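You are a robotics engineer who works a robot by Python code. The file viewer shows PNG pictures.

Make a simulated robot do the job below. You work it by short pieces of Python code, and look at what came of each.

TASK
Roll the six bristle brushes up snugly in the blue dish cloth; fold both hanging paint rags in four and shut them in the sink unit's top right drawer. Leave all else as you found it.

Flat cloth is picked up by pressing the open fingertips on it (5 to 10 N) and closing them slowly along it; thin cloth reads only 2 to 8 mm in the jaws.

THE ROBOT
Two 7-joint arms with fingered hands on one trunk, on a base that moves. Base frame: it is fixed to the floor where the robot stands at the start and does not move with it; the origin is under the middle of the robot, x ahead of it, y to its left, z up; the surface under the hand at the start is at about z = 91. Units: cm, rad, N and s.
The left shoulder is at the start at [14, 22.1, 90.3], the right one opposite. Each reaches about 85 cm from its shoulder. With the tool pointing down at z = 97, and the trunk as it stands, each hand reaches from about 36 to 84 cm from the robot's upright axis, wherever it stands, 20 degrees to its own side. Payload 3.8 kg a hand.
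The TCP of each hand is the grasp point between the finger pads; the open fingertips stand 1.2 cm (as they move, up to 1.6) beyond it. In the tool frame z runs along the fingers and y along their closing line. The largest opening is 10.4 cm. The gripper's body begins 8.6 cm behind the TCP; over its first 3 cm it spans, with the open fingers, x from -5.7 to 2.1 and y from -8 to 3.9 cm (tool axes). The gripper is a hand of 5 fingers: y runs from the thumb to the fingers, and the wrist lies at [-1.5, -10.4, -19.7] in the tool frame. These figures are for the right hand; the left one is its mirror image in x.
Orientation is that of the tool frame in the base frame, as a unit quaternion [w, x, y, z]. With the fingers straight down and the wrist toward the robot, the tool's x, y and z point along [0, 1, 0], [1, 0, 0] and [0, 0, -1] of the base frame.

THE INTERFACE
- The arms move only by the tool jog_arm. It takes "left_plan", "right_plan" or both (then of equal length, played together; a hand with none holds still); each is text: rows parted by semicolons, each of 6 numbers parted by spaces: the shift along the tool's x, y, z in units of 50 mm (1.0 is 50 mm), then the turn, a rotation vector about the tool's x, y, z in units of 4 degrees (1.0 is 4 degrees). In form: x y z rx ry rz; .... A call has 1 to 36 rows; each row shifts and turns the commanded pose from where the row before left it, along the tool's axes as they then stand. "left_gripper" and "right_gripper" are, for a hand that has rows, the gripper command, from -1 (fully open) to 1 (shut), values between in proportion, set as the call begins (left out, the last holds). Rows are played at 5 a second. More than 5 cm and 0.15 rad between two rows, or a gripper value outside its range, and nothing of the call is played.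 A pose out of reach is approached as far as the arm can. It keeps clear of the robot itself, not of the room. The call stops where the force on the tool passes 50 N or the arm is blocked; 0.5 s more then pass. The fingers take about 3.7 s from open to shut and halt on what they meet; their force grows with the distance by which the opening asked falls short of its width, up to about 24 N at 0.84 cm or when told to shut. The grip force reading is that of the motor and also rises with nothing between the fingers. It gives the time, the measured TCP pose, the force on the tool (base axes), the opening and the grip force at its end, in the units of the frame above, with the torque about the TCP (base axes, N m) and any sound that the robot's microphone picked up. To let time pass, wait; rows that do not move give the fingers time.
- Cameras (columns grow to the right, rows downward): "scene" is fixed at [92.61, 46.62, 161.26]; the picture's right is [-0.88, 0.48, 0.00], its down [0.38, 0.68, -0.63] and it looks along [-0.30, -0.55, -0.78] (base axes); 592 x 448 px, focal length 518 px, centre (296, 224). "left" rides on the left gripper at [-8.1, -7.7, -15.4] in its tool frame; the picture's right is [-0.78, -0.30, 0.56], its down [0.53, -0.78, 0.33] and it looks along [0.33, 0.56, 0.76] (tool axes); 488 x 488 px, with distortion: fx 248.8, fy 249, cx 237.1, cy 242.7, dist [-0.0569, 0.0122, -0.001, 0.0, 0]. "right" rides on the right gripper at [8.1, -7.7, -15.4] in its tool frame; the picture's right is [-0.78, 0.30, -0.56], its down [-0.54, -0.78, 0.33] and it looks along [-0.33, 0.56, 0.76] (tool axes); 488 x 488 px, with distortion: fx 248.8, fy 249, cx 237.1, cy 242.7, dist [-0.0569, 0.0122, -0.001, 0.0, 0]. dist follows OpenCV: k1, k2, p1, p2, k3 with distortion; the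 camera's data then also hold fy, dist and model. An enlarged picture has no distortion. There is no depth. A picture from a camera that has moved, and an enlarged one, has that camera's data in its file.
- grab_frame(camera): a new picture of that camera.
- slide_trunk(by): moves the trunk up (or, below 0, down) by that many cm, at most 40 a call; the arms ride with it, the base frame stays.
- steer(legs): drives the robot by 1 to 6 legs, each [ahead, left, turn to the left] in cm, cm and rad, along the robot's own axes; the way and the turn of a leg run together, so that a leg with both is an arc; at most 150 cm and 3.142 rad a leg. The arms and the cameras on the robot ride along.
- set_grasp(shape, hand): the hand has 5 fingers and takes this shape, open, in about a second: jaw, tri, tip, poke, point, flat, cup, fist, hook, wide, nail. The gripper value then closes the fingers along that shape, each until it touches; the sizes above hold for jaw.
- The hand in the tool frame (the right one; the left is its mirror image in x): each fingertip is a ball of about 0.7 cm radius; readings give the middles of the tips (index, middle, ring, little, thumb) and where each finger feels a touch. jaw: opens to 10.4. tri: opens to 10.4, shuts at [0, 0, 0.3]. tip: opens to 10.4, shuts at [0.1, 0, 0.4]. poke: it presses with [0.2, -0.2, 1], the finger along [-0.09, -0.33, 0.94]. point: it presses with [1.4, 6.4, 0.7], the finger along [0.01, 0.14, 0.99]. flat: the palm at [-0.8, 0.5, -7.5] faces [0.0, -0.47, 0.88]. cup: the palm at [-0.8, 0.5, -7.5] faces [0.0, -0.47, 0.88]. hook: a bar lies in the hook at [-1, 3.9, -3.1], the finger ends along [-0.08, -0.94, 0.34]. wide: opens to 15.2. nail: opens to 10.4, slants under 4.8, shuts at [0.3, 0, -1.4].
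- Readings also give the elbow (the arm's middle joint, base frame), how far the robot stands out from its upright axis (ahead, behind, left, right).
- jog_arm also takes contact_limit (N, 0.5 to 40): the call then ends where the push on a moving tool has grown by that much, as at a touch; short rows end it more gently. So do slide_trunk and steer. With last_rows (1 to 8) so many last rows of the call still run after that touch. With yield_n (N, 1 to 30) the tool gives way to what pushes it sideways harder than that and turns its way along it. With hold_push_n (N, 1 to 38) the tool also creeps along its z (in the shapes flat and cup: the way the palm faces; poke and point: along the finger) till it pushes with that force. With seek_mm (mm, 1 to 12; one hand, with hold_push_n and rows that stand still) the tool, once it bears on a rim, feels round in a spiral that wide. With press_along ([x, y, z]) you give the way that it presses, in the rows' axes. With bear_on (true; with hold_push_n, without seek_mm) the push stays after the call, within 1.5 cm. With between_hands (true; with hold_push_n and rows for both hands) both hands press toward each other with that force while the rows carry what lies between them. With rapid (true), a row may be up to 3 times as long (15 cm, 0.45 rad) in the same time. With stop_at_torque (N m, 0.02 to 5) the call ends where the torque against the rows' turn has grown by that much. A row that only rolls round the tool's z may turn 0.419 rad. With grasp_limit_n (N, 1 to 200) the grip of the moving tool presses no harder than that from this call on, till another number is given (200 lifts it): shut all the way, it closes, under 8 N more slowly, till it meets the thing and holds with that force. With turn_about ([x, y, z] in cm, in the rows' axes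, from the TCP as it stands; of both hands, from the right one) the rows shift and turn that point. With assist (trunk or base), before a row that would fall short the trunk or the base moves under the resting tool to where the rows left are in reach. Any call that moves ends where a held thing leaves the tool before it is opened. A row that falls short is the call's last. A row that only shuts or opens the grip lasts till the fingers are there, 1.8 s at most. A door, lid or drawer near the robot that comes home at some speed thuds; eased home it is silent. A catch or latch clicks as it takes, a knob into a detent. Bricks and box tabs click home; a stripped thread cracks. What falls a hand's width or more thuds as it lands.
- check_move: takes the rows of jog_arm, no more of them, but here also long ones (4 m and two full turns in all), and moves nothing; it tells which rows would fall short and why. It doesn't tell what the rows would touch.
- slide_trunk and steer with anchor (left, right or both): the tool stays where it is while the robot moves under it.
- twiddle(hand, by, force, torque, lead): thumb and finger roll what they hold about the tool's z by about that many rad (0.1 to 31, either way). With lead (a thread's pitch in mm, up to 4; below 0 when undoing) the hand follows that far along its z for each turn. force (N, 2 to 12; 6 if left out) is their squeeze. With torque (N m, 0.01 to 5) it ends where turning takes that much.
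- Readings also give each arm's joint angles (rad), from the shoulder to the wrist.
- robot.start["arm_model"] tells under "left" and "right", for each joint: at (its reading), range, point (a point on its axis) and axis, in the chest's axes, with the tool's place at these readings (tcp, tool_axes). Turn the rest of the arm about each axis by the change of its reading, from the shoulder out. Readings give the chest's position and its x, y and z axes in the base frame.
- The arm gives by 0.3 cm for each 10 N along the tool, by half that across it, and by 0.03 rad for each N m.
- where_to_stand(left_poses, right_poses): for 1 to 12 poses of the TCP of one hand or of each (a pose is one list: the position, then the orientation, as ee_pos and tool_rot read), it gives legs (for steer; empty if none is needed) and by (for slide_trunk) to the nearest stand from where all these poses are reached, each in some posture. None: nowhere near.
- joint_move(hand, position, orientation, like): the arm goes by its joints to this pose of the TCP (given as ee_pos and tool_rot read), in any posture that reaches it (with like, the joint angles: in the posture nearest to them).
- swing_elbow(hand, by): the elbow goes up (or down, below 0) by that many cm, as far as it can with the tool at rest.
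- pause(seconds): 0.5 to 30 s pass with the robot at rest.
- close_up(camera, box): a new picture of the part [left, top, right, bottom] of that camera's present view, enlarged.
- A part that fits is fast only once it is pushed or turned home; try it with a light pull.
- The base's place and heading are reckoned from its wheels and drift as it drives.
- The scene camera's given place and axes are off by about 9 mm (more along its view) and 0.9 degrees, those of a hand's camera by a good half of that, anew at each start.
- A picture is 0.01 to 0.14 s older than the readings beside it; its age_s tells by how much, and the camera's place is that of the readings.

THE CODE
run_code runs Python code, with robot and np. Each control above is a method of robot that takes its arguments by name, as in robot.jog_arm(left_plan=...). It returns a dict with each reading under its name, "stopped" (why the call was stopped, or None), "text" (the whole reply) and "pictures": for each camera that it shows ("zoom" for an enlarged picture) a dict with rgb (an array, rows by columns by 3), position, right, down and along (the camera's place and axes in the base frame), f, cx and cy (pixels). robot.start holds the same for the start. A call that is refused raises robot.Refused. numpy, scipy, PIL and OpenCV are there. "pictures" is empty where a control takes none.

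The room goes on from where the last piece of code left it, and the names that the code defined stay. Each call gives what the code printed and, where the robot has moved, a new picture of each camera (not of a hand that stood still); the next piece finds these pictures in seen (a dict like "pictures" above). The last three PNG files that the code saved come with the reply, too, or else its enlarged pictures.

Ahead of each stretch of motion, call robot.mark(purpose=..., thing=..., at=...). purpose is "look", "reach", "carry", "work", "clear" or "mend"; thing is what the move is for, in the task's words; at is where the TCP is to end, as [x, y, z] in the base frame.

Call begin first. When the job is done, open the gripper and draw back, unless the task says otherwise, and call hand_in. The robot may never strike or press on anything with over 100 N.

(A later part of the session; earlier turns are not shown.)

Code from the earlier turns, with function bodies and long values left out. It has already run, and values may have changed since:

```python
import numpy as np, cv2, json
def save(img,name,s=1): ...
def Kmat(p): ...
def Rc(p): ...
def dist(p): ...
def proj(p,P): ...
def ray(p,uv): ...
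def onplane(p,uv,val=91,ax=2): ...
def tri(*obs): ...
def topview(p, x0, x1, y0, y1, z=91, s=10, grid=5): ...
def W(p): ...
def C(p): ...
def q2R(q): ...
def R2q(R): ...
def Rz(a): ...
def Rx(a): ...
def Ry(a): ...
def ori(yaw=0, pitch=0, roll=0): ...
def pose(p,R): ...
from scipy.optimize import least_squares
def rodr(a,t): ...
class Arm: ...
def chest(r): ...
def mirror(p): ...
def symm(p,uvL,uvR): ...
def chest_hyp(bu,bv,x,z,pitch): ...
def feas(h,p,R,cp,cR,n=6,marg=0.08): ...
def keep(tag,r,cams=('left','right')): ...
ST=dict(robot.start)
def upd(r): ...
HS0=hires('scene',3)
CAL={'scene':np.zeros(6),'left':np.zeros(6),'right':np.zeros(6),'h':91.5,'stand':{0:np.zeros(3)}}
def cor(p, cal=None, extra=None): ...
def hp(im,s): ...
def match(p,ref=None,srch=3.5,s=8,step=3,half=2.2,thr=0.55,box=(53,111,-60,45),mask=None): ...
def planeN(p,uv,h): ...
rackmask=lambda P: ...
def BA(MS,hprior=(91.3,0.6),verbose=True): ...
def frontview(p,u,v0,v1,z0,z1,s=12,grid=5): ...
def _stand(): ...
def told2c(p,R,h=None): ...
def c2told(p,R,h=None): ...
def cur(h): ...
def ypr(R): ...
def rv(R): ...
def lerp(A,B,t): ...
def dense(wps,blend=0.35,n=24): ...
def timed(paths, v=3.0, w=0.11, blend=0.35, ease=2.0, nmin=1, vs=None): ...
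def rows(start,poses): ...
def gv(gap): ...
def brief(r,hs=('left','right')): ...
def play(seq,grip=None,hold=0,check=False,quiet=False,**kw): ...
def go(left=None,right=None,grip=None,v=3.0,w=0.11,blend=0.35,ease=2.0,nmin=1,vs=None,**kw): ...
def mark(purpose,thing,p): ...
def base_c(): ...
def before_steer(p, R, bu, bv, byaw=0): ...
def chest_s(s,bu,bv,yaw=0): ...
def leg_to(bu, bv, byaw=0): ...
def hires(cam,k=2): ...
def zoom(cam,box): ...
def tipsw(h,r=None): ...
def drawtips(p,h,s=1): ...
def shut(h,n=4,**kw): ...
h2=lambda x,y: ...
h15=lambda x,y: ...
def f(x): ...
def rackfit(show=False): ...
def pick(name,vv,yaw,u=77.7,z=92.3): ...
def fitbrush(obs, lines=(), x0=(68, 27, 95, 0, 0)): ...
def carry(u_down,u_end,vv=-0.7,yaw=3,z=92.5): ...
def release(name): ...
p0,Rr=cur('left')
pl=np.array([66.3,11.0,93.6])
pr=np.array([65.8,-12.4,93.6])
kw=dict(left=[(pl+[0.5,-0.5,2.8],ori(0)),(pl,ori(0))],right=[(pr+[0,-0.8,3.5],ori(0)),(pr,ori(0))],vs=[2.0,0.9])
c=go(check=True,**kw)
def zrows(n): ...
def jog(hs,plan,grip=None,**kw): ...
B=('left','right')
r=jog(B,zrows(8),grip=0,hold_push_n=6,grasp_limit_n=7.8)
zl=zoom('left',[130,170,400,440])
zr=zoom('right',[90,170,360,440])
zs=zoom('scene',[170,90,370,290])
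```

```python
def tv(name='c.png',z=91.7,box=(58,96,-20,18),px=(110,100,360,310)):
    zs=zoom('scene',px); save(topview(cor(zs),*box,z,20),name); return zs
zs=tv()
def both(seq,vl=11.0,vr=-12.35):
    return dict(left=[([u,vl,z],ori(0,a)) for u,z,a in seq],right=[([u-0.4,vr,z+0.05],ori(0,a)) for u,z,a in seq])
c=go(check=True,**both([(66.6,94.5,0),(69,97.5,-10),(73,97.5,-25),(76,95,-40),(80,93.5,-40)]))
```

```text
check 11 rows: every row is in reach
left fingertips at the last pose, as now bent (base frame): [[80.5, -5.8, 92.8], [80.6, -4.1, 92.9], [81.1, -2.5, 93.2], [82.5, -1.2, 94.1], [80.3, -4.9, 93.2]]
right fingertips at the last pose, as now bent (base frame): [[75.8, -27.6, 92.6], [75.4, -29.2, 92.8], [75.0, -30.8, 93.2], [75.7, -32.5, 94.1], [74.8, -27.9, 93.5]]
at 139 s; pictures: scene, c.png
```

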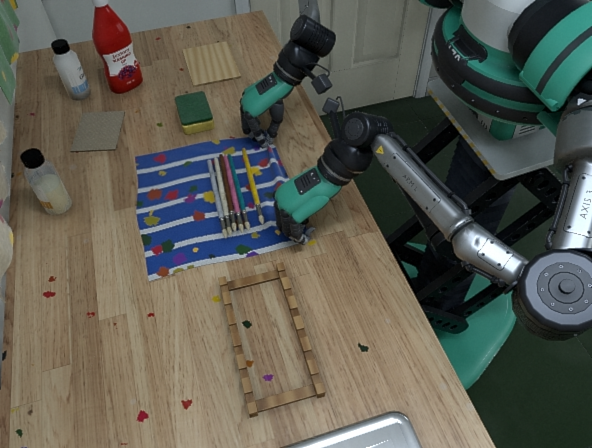

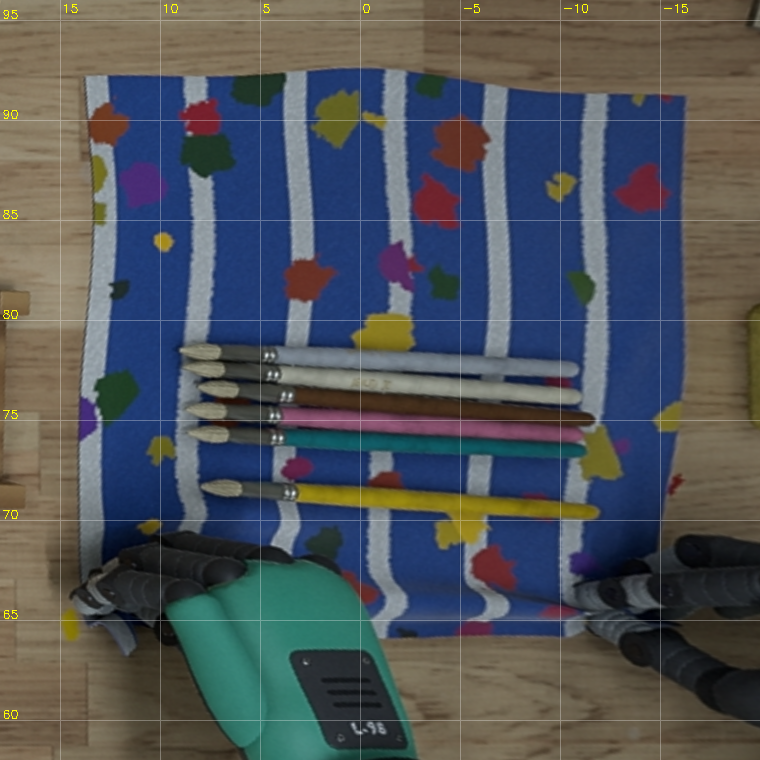

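```python
def both(seq,vl=10.9,vr=-12.35,du=-0.8):
    return dict(left=[([u,vl,z],ori(0,a)) for u,z,a in seq],right=[([u+du,vr,z+0.05],ori(0,a)) for u,z,a in seq])
mark('work','blue dish cloth, first fold over the brushes',[77,10.9,94.3])
r=go(v=1.0,w=0.07,blend=0.5,**both([(67.3,94.5,0),(70.9,96.9,-15),(74.4,96.4,-30),(77.0,94.5,-40)]))
print(r['left_fingertips'],r['right_fingertips'])
zl=zoom('left',[150,60,488,400]); save(zl['rgb'],'a.png',1.5)
zr=zoom('right',[0,60,340,400]); save(zr['rgb'],'b.png',1.5)
zs=zoom('scene',[130,110,330,290]); save(zs['rgb'],'c.png',1.5)
```

```text
stopped: None t 143.0
  left uvz [77.07 10.88 94.23] ypr [ -0.3 -39.9  -0.1] F [ 0.5  0.2 -0.1] gap 0.0 grip 8.0 q [ 1.33  0.36 -1.1   1.11  1.17 -1.77  0.65]
  right uvz [ 76.25 -12.47  94.22] ypr [ -0.5 -40.2  -0. ] F [ 0.1 -0.1  1. ] gap 0.0 grip 8.2 q [ 1.54  0.48 -1.49  1.18 -1.64  1.6  -2.44]
   > left joints allow a turn about the tool's z of: [1.222, -1.047]
   > right joints allow a turn about the tool's z of: [1.222, -0.524]
[[-0.6, 0.53, 0.39], [1.15, 0.32, 0.38], [2.75, 0.27, 0.07], [4.36, 0.7, -1.29], [0.14, -0.19, 0.17]] [[0.62, 0.54, 0.53], [-1.15, 0.3, 0.44], [-2.64, -0.03, 0.17], [-4.27, 0.23, -1.19], [0.0, -0.77, 0.31]]
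at 144 s; pictures: scene, right, left, a.png, b.png, c.png
```

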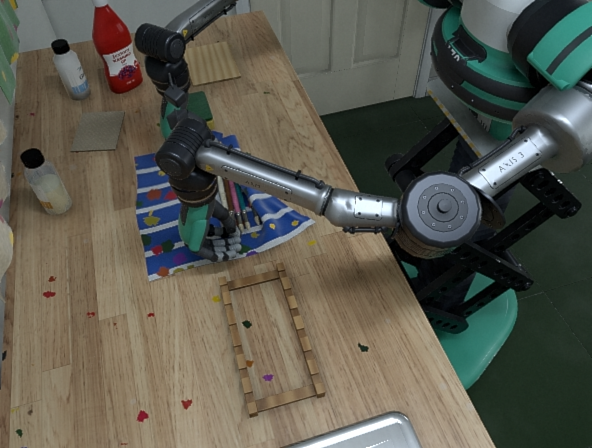

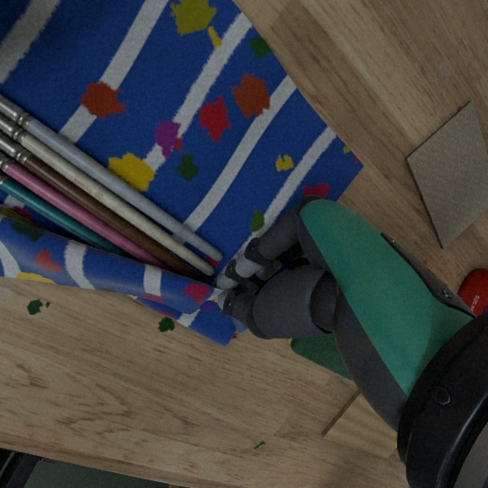

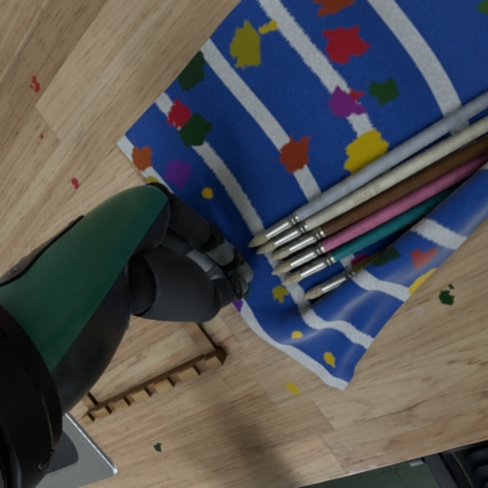

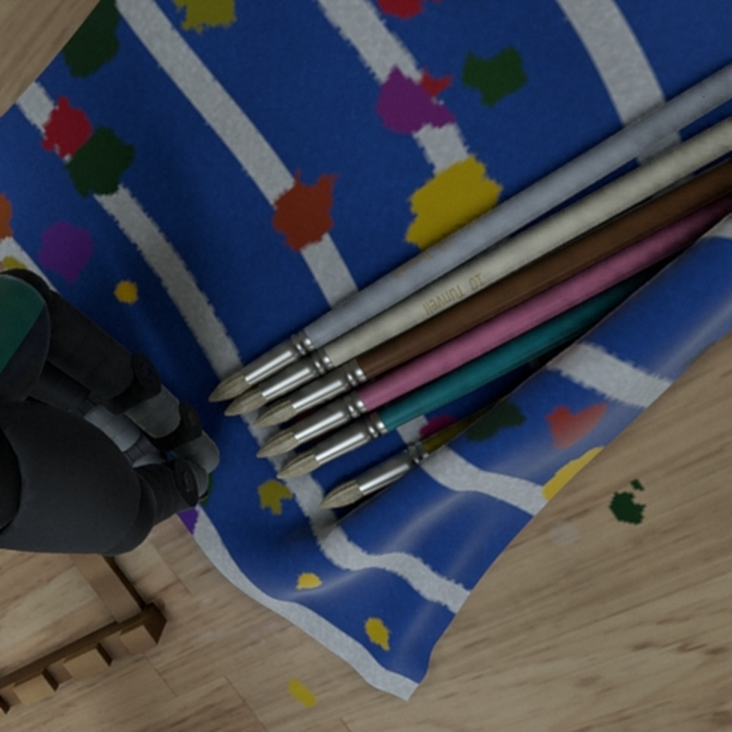

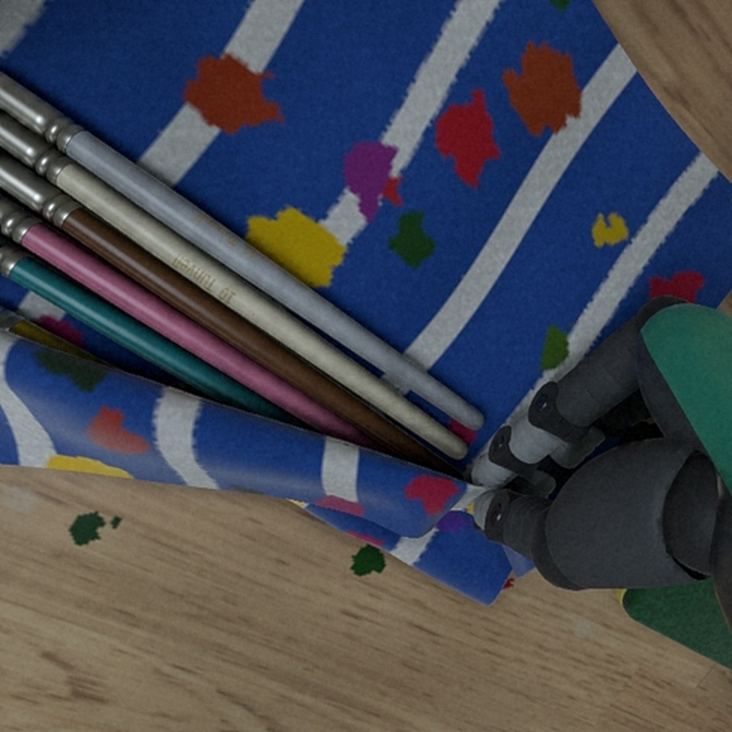

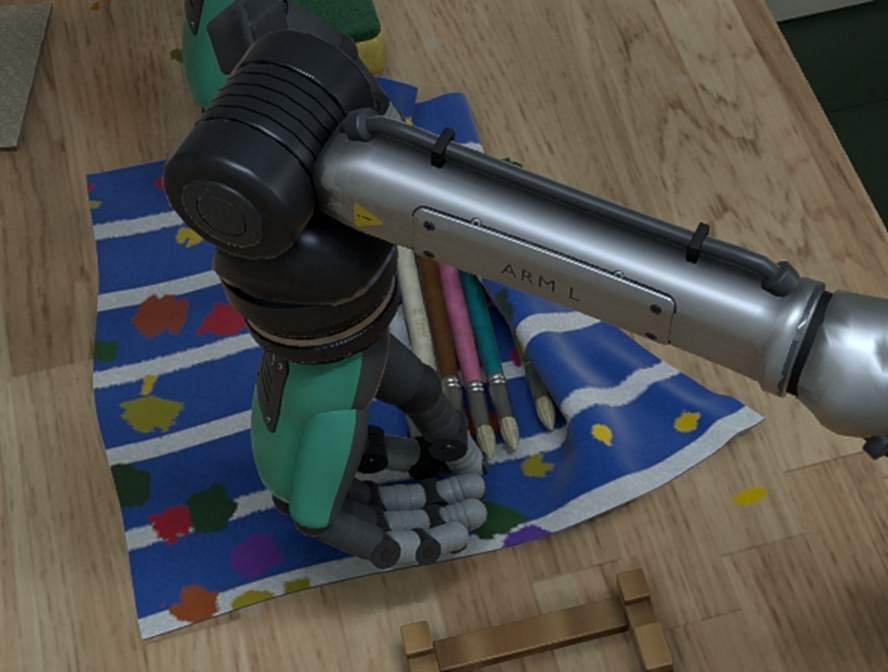

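```python
def reg(p,box=(53,111,-60,45),mask=None,srch=1.2,thr=0.6):
    # register one hand picture on the bare counter
    mk=mask or (lambda P:rackmask(P) or (60<P[0]<96.5 and -18.5<P[1]<17))
    m=match(p,mask=mk,srch=srch,step=2,box=box,thr=thr)
    if len(m)<6: print('few matches',len(m)); return p
    A=planeN(cor(HS0),m[:,0],CAL['h'])
    def f(e):
        d=(A-planeN(cor(p,None,e),m[:,1],CAL['h']))[:,:2]/0.06; n=np.linalg.norm(d,axis=1,keepdims=True)
        return np.r_[(d*np.sqrt(np.log1p(n*n)/(n*n+1e-9))).ravel(),e[:3]/0.15,e[3:]/0.004]
    s=least_squares(f,np.zeros(6),x_scale='jac'); p['extra']=s.x
    d=np.linalg.norm((A-planeN(cor(p),m[:,1],CAL['h']))[:,:2],axis=1)
    print(p['cam'],len(m),'med',np.median(d).round(3),'shift',C(s.x[:3]).round(2),np.degrees(s.x[3:]).round(2)); return p
HL=reg(hires('left',2)); HR=reg(hires('right',2))
save(HL['rgb'],'a.png'); save(HR['rgb'],'b.png'); tv()
```

```text
left 35 med 0.018 shift [-0.09  0.02  0.09] [ 0.02  0.16 -0.04]
right 78 med 0.027 shift [0.07 0.26 0.26] [-0.18  0.34  0.11]
at 149 s; pictures: a.png, b.png, c.png
```

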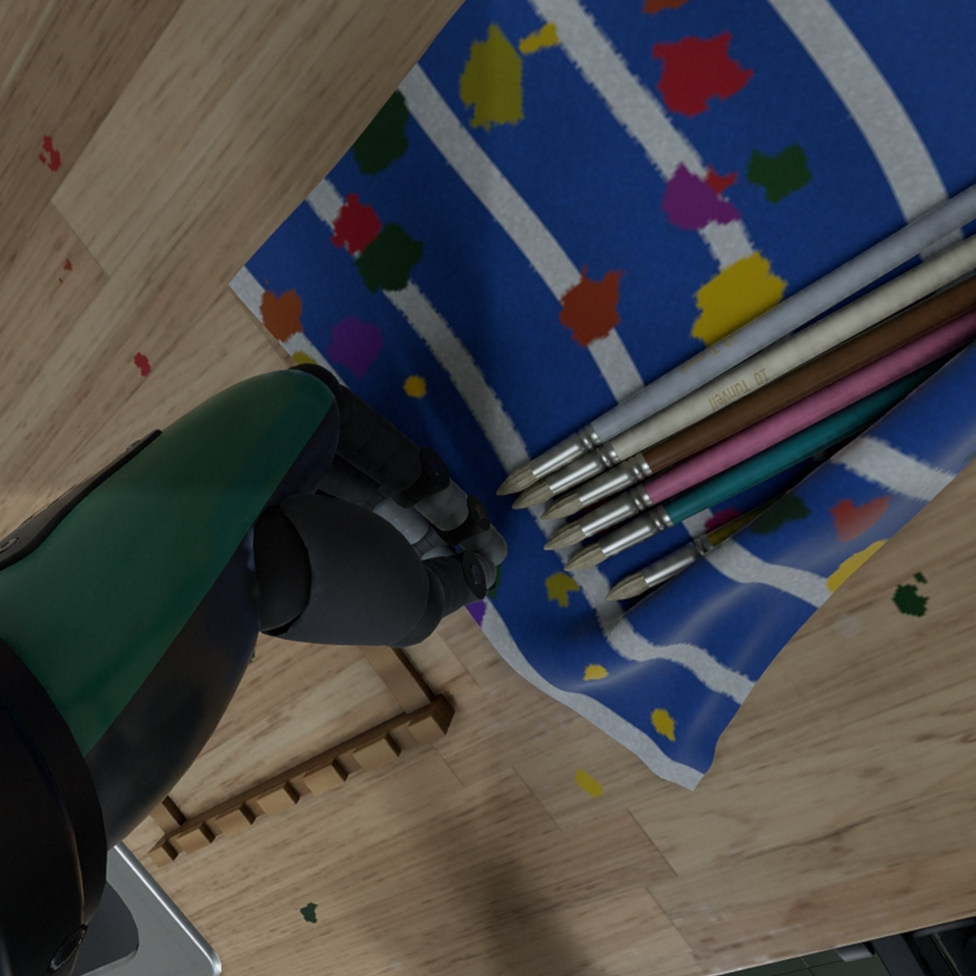

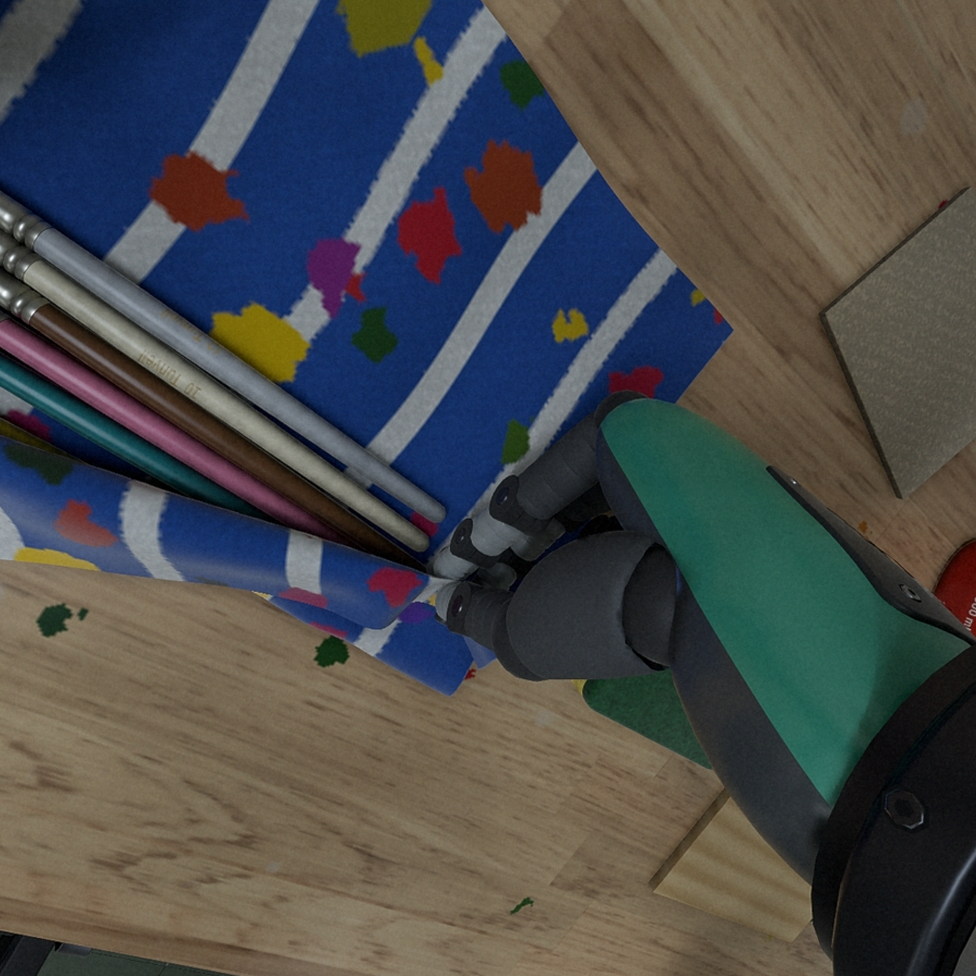

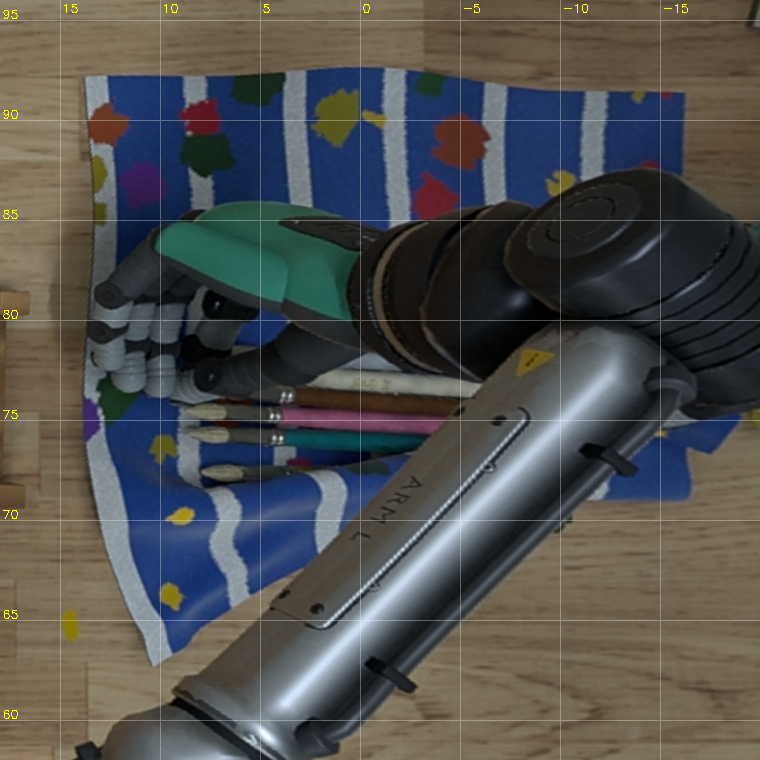

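```python
l,rr_,sc=cor(HL),cor(HR),cor(HS0)
sp=lambda u,v,z=91.7: proj(sc,[u,v,z])
print('corner',tri((l,(694,790)),(sc,sp(62.7,10.4))))
print('stripe2 end',tri((l,(746,694)),(sc,sp(65.75,6.0))))
print('small yellow',tri((l,(664,724)),(sc,sp(66.2,9.5))),tri((l,(595,673)),(sc,sp(70.2,9.0))))
print('yellow edge L',tri((l,(828,592)),(rr_,(14,561))),'R',tri((l,(887,541)),(rr_,(100,570))))
print('stripe4 end',tri((l,(941,487)),(rr_,(170,578))))
print('red',tri((l,(858,518)),(rr_,(84,523))),'green',tri((l,(782,513)),(rr_,(40,462))))
print('crest',tri((l,(858,450)),(rr_,(148,486))))
print('yellow tip',tri((l,(607,598)),(sc,sp(72.35,8.0))))
print(cur('left')[0],cur('right')[0])
```

```text
corner (array([62.59, 10.15, 91.4 ]), array([0.03, 0.03]))
stripe2 end (array([65.75,  5.82, 91.41]), array([0.07, 0.07]))
small yellow (array([66.16,  9.4 , 91.59]), array([0.01, 0.01])) (array([70.4 , 10.02, 93.02]), array([0.02, 0.02]))
yellow edge L (array([68.24,  1.17, 91.37]), array([0.07, 0.07])) R (array([69.38, -1.25, 91.77]), array([0.01, 0.01]))
stripe4 end (array([70.43, -3.32, 92.09]), array([0.01, 0.01]))
red (array([71.78, -0.46, 93.88]), array([0.07, 0.07])) green (array([73.08,  1.26, 94.1 ]), array([0.02, 0.02]))
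crest (array([73.83, -1.39, 94.13]), array([0.1, 0.1]))
yellow tip (array([72.37,  8.12, 91.84]), array([0.01, 0.01]))
[77.06666728 10.87689992 94.23      ] [ 76.24852933 -12.47140945  94.22      ]
at 149 s; pictures: none, as the robot has not moved
```

```python
E0=np.array([62.59,10.15,0]);E1=np.array([65.75,5.82,0]); t=(E1-E0)/np.linalg.norm(E1-E0); n=np.array([-t[1],t[0],0]); yaw=np.degrees(np.arctan2(n[1],n[0])); print(n,yaw)
pl=E0+3.6*t+n*(0.75+2.15)+[0,0,93.7]; print(pl)
mark('mend','near left corner of the blue dish cloth',pl)
kw=dict(left=[([75,10.8,97.5],ori(5,-30)),(pl+[0.5,0,3],ori(yaw-3,-3)),(pl,ori(yaw))],vs=[2,2.2,0.9])
c=go(check=True,**kw)
if 'every row' in c['text']:
    r=go(grip={'left':2.8},**kw); print(r['left_fingertips'])
    zl=zoom('left',[130,170,400,440]); save(drawtips(zl,'left'),'a.png',1.5)
```

```text
[0.80776694 0.58950197 0.        ] 36.121674404624976
[67.05473121  8.95159473 93.7       ]
check 13 rows: every row is in reach
left fingertips at the last pose, as now bent (base frame): [[68.2, -5.0, 93.3], [67.3, -3.5, 93.3], [66.7, -2.1, 93.6], [66.3, -0.5, 95.0], [67.3, -4.6, 93.5]]
stopped: None t 152.3
  left uvz [67.1   8.9  93.66] ypr [36.4  0.   0.2] F [-0.4  0.  -0.6] gap 2.74 grip 0.0 q [ 1.38  0.6  -1.5   2.09  0.74 -1.91  1.99]
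   > left joints allow a turn about the tool's z of: [4.712, -1.047]
[[-0.59, 2.1, 0.4], [1.13, 2.06, 0.37], [2.77, 2.1, -0.03], [4.28, 2.4, -1.2], [0.04, -2.2, 0.34]]
at 152 s; pictures: scene, left, a.png
```

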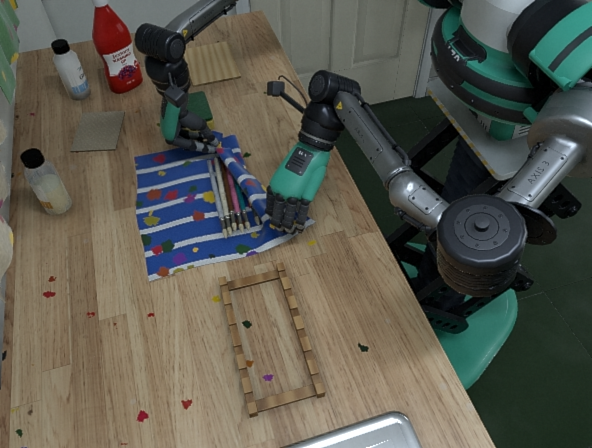

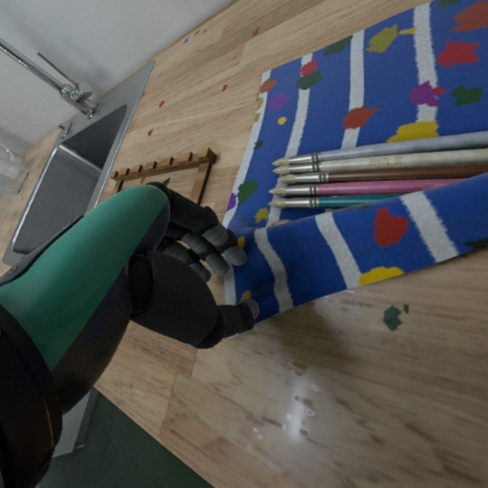

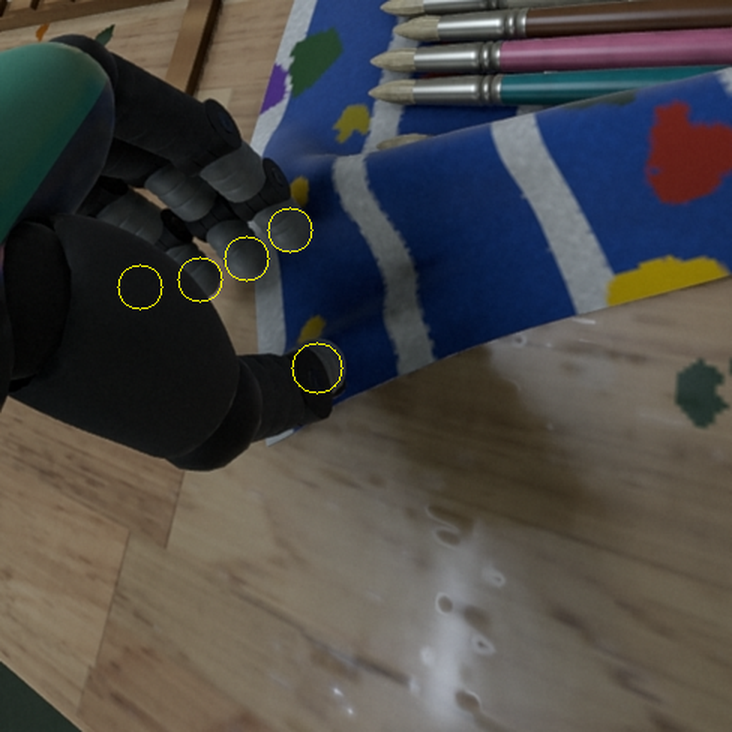

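```python
def sep(h):
    T=np.array(ST[h+'_fingertips']); return np.round([np.linalg.norm(T[i]-T[4]) for i in (0,1)],2)
L=('left',);Rh=('right',)
r=jog(L,'0 0 0.1 0 0 0;0 0 0.1 0 0 0;0 0 0.05 0 0 0;'+zrows(3),hold_push_n=7)
r=jog(L,zrows(7),grip=0,hold_push_n=7,grasp_limit_n=7.8); print(r['left_fingertips'],sep('left'),sep('right'))
zl=zoom('left',[150,200,330,380]); save(zl['rgb'],'a.png',1.5)
zs=zoom('scene',[240,170,340,270]); save(zs['rgb'],'c.png',1.5)
```

```text
stopped: None t 153.7
  left uvz [67.07  8.91 92.25] ypr [36.4  0.2 -0.1] F [-0.1 -0.1  6.9] gap 2.86 grip 0.0 q [ 1.35  0.6  -1.52  2.08  0.71 -1.89  2.  ]
   > left_mean force: [-0.5, 0.66, 10.46]
   > right_mean force: [0.29, -0.05, 0.79]
   > left joints allow a turn about the tool's z of: [4.712, -1.047]
stopped: None t 155.6
  left uvz [67.12  8.85 92.35] ypr [36.4  0.1 -0.1] F [0.1 0.4 8.9] gap 0.0 grip 7.7 q [ 1.35  0.6  -1.52  2.08  0.71 -1.89  2.  ]
   > left_mean force: [-0.68, 0.25, 7.58]
   > right_mean force: [0.29, -0.03, 0.78]
   > left joints allow a turn about the tool's z of: [4.712, -1.047]
[[-0.61, 0.25, 0.44], [1.08, 0.23, 0.43], [2.84, 0.01, 0.03], [4.27, 0.21, -1.17], [0.06, -1.09, 0.39]] [1.5  1.67] [1.47 1.58]
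at 156 s; pictures: scene, left, a.png, c.png
```

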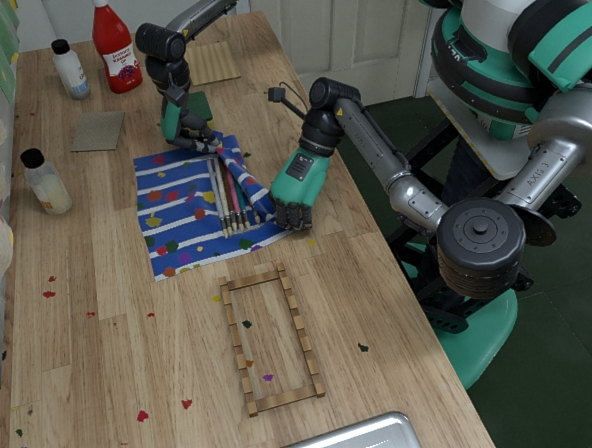

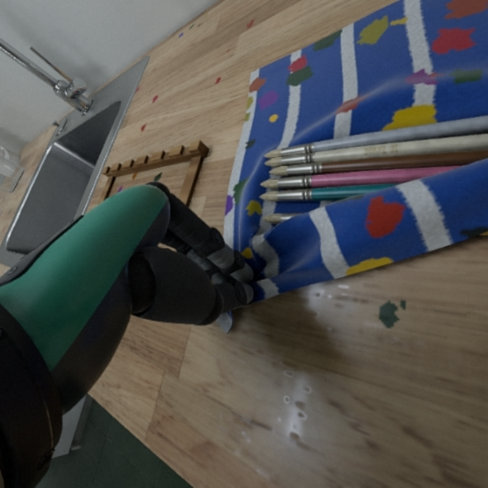

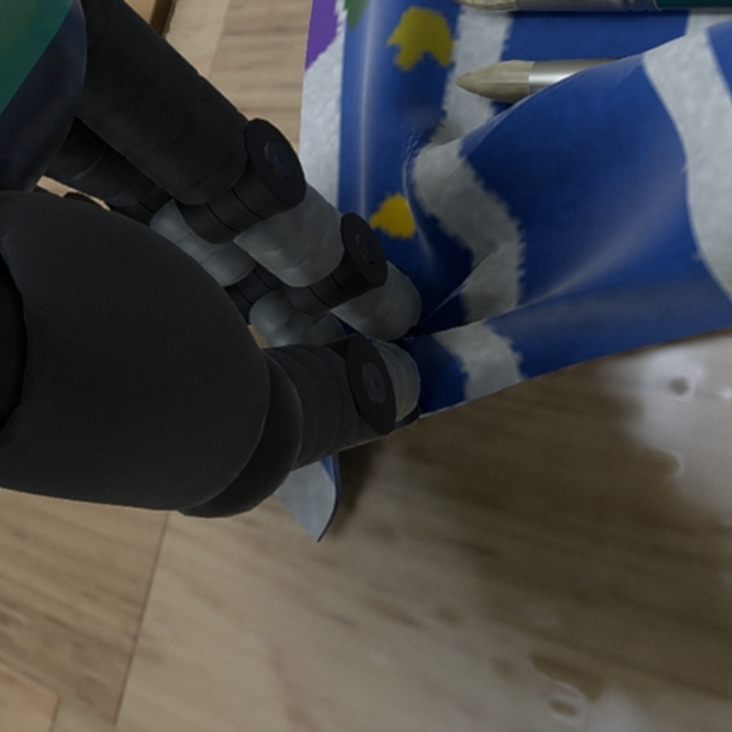

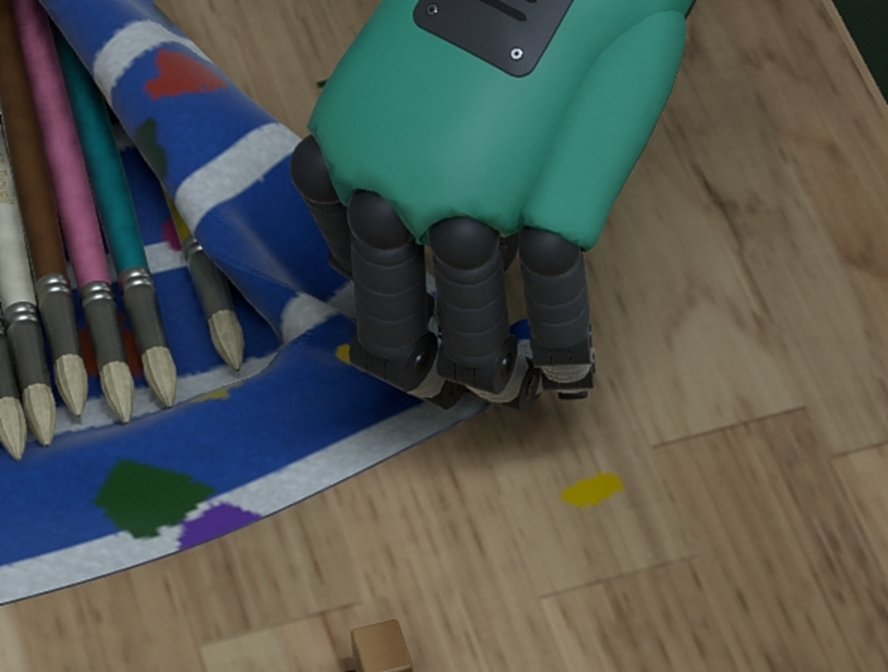

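```python
mark('work','blue dish cloth, first fold over the brushes',[76.5,10.6,94.4])
r=go(left=[([67.6,9.1,94.6],ori(28)),([70.3,9.9,96.9],ori(12,-15)),([74,10.4,96.6],ori(3,-30)),([76.5,10.6,94.6],ori(0,-40))],v=1.0,w=0.08,blend=0.5,grasp_limit_n=12,grip={'left':0})
print(sep('left'),sep('right'))
def look3(lb=(150,60,488,400),rb=(0,60,340,400),sb=(130,110,330,290)):
    global zl,zr,zs
    zl=zoom('left',lb); save(zl['rgb'],'a.png',1.5)
    zr=zoom('right',rb); save(zr['rgb'],'b.png',1.5)
    zs=zoom('scene',sb); save(zs['rgb'],'c.png',1.5)
look3()
```

```text
stopped: None t 159.5
  left uvz [76.41 10.66 94.21] ypr [ -0.4 -40.4  -0. ] F [ 0.5  0.2 -0.1] gap 0.0 grip 11.8 q [ 1.46  0.41 -1.35  1.14  1.38 -1.66  0.7 ]
   > left joints allow a turn about the tool's z of: [1.222, -1.047]
[1.43 1.55] [1.47 1.58]
at 160 s; pictures: scene, left, a.png, b.png, c.png
```

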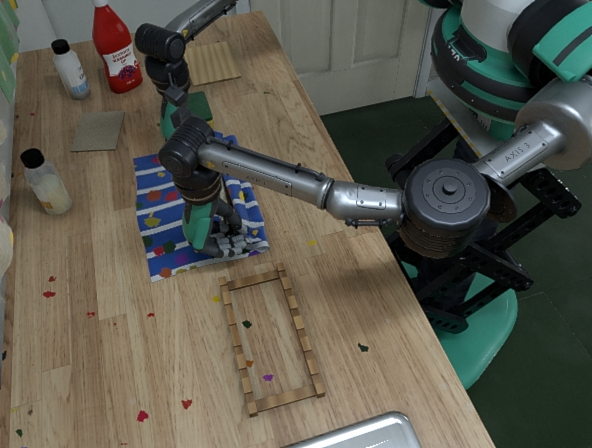

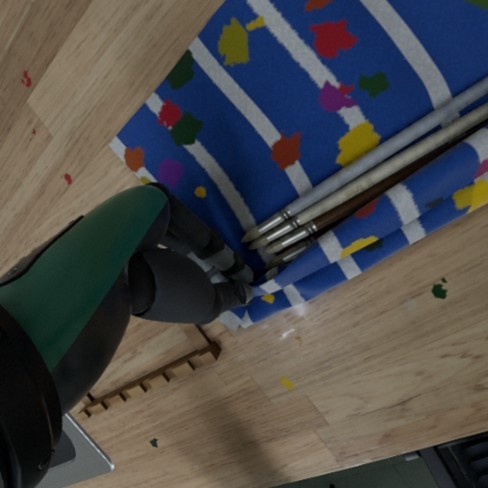

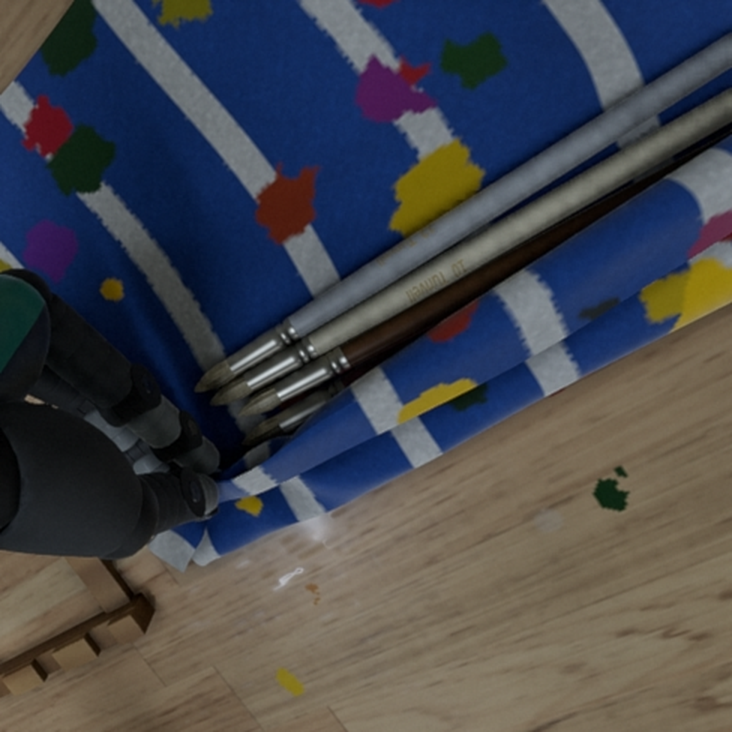

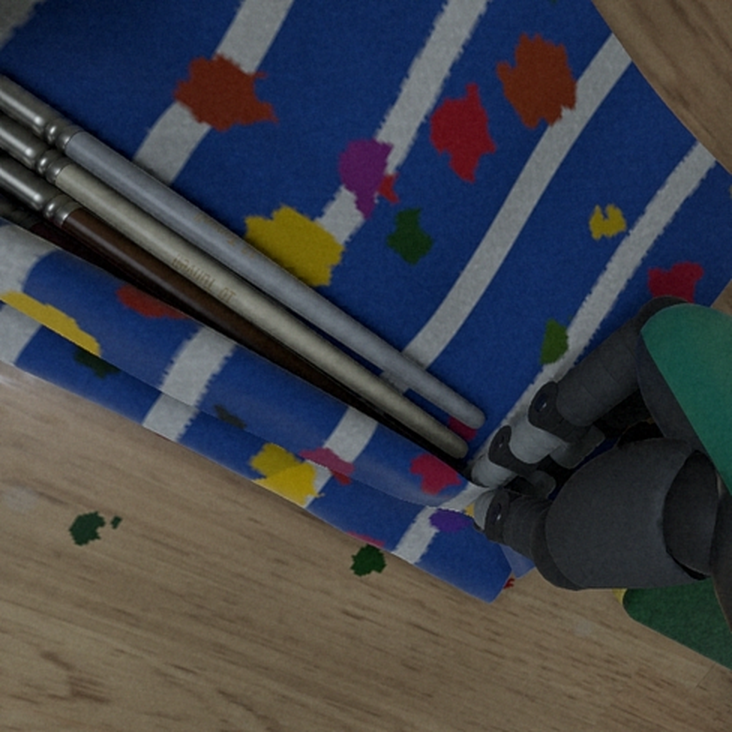

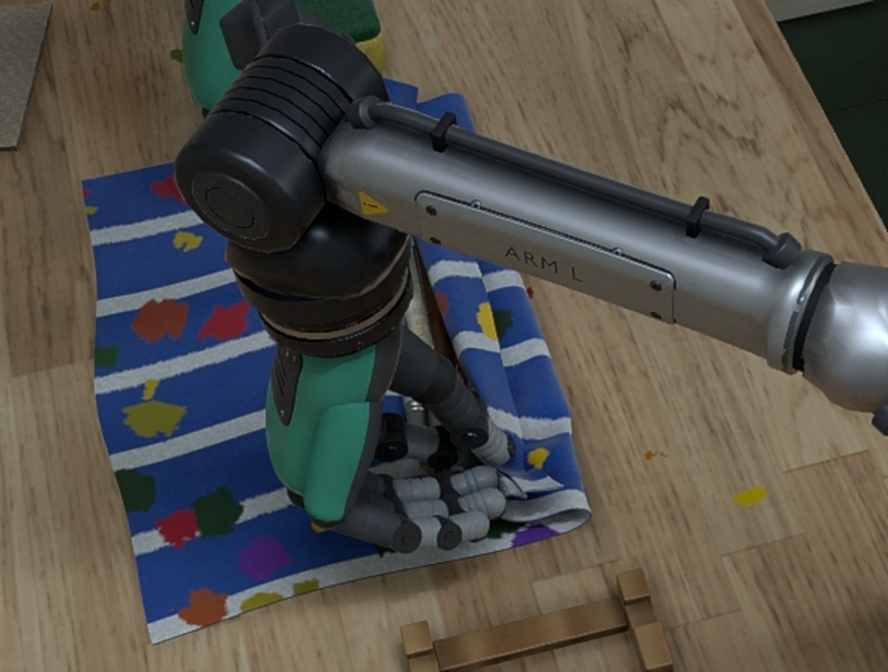

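```python
pl,Rl=cur('left');pr,Rr=cur('right')
mark('clear','blue dish cloth',pl+[1.5,0,2])
r=go(left=[(pl+[0.6,0,0.5],Rl),(pl+[1.5,0,1.8],Rl)],right=[(pr+[0.4,0,0.5],Rr),(pr+[1.3,0,1.8],Rr)],grip={'left':4.0,'right':4.0},v=0.4,ease=1,nmin=8)
look3()
```

```text
stopped: None t 161.5
  left uvz [77.93 10.64 96.04] ypr [ -0.3 -40.4   0.1] F [ 0.4  0.2 -0.3] gap 4.01 grip 0.0 q [ 1.49  0.36 -1.34  1.04  1.38 -1.69  0.65]
  right uvz [ 77.6  -12.49  96.03] ypr [ -0.5 -40.2  -0. ] F [0.2 0.1 0.9] gap 3.86 grip 0.0 q [ 1.57  0.43 -1.48  1.09 -1.64  1.62 -2.48]
   > left joints allow a turn about the tool's z of: [1.047, -1.047]
   > right joints allow a turn about the tool's z of: [1.047, -0.349]
at 162 s; pictures: scene, right, left, a.png, b.png, c.png
```

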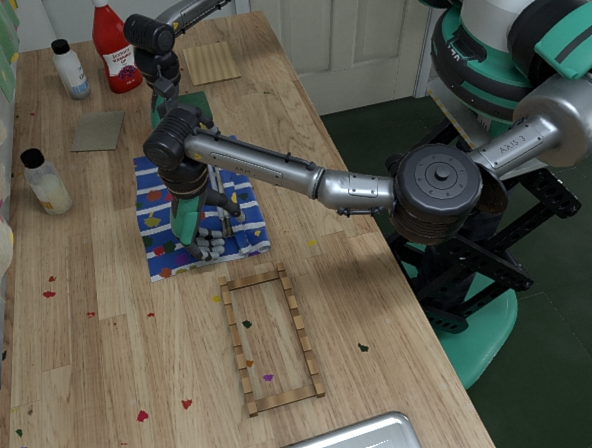

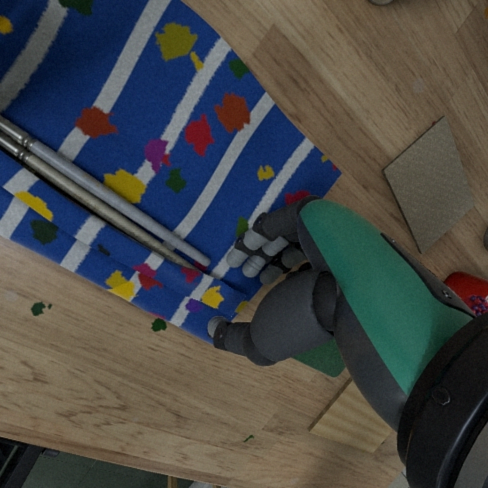

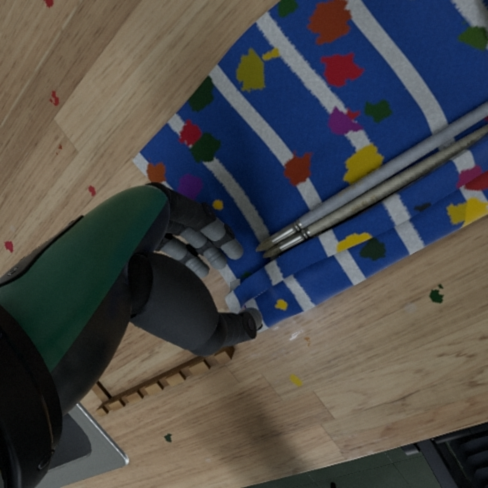

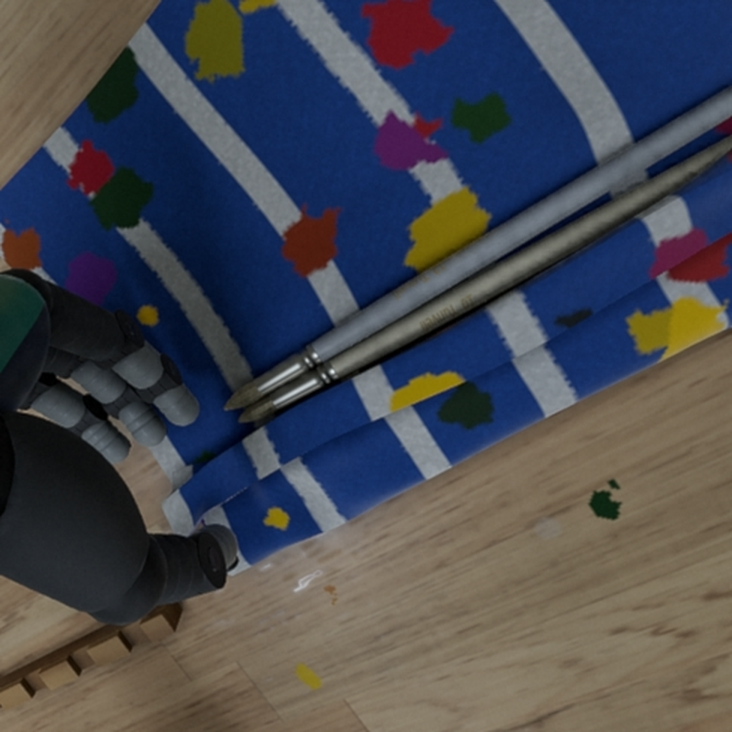

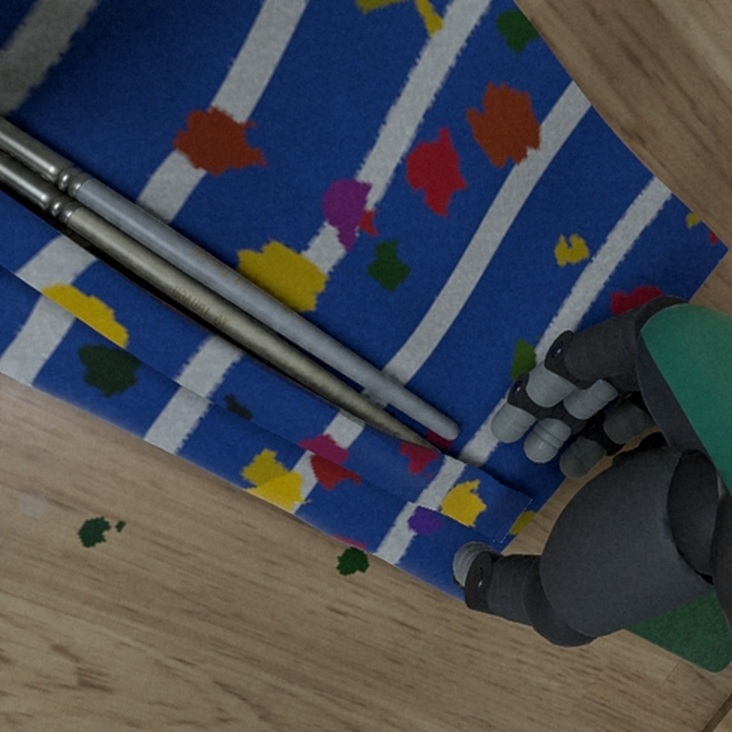

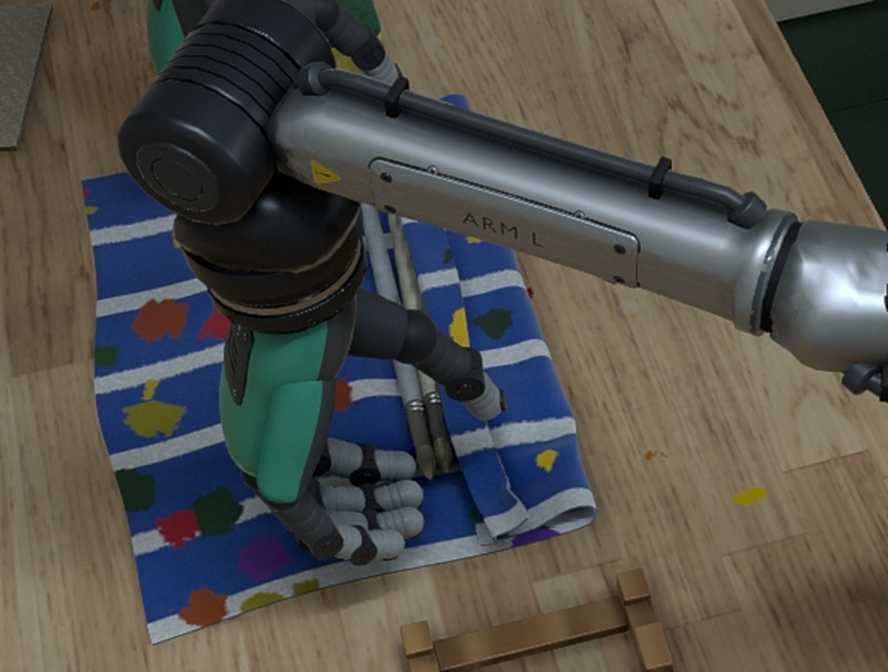

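```python
l,rr_,sc=cor(zl),cor(zr),cor(zs)
for nm,a,b,c in [('hem yellow left end',(392,408),(44,293),(459,347)),('hem yellow right end',(463,384),(124,345),(460,308)),('hem stripe4 edge',(533,350),(192,393),None),('dark spot',(573,318),(237,405),(447,254)),('crest stripe4',(507,298),(222,342),None),('green on middle',(466,405),(108,369),(495,324)),('yellow on middle',(660,325),(268,472),None),('rear stripe4',(560,405),(162,444),None)]:
    obs=[(l,h15(*a)),(rr_,h15(*b))]+([(sc,h15(*c))] if c else [])
    print(nm,tri(*obs))
print('left hem corner',tri((l,h15(176,534)),(sc,h15(527,517))),'small yellow',tri((l,h15(276,518)),(sc,h15(547,460))))
print('left hem stripe edge',tri((l,h15(268,474)),(sc,h15(492,437))))
print(tipsw('left').round(2),tipsw('right').round(2))
z2=zoom('scene',[215,215,285,270]); save(z2['rgb'],'c.png',1.5)
z3=zoom('right',[140,230,290,350]); save(z3['rgb'],'b.png',1.5)
z4=zoom('left',[200,230,350,350]); save(z4['rgb'],'a.png',1.5)
```

```text
hem yellow left end (array([75.42,  3.38, 93.69]), array([0.09, 0.19, 0.13]))
hem yellow right end (array([74.92,  0.94, 93.59]), array([0.1 , 0.08, 0.04]))
hem stripe4 edge (array([74.45, -1.46, 93.07]), array([0.05, 0.05]))
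dark spot (array([74.84, -2.9 , 93.4 ]), array([0.08, 0.06, 0.14]))
crest stripe4 (array([76.76, -1.48, 93.89]), array([0.02, 0.02]))
green on middle (array([73.47,  1.23, 92.23]), array([0.13, 0.06, 0.07]))
yellow on middle (array([72.86, -5.07, 92.54]), array([0.05, 0.05]))
rear stripe4 (array([71.74, -1.42, 92.03]), array([0.04, 0.04]))
left hem corner (array([75.12, 13.94, 93.49]), array([0.21, 0.21])) small yellow (array([73.2 , 10.16, 92.27]), array([0.09, 0.09]))
left hem stripe edge (array([75.42,  8.92, 93.33]), array([0.11, 0.11]))
[[79.76 10.11 93.95]
 [79.66 11.76 94.03]
 [79.98 13.34 94.28]
 [81.12 14.81 95.05]
 [75.56 10.68 97.62]] [[ 79.37 -11.9   93.97]
 [ 79.37 -13.59  94.05]
 [ 79.66 -15.24  94.29]
 [ 80.7  -16.81  95.05]
 [ 75.29 -12.43  97.54]]
at 162 s; pictures: c.png, b.png, a.png
```

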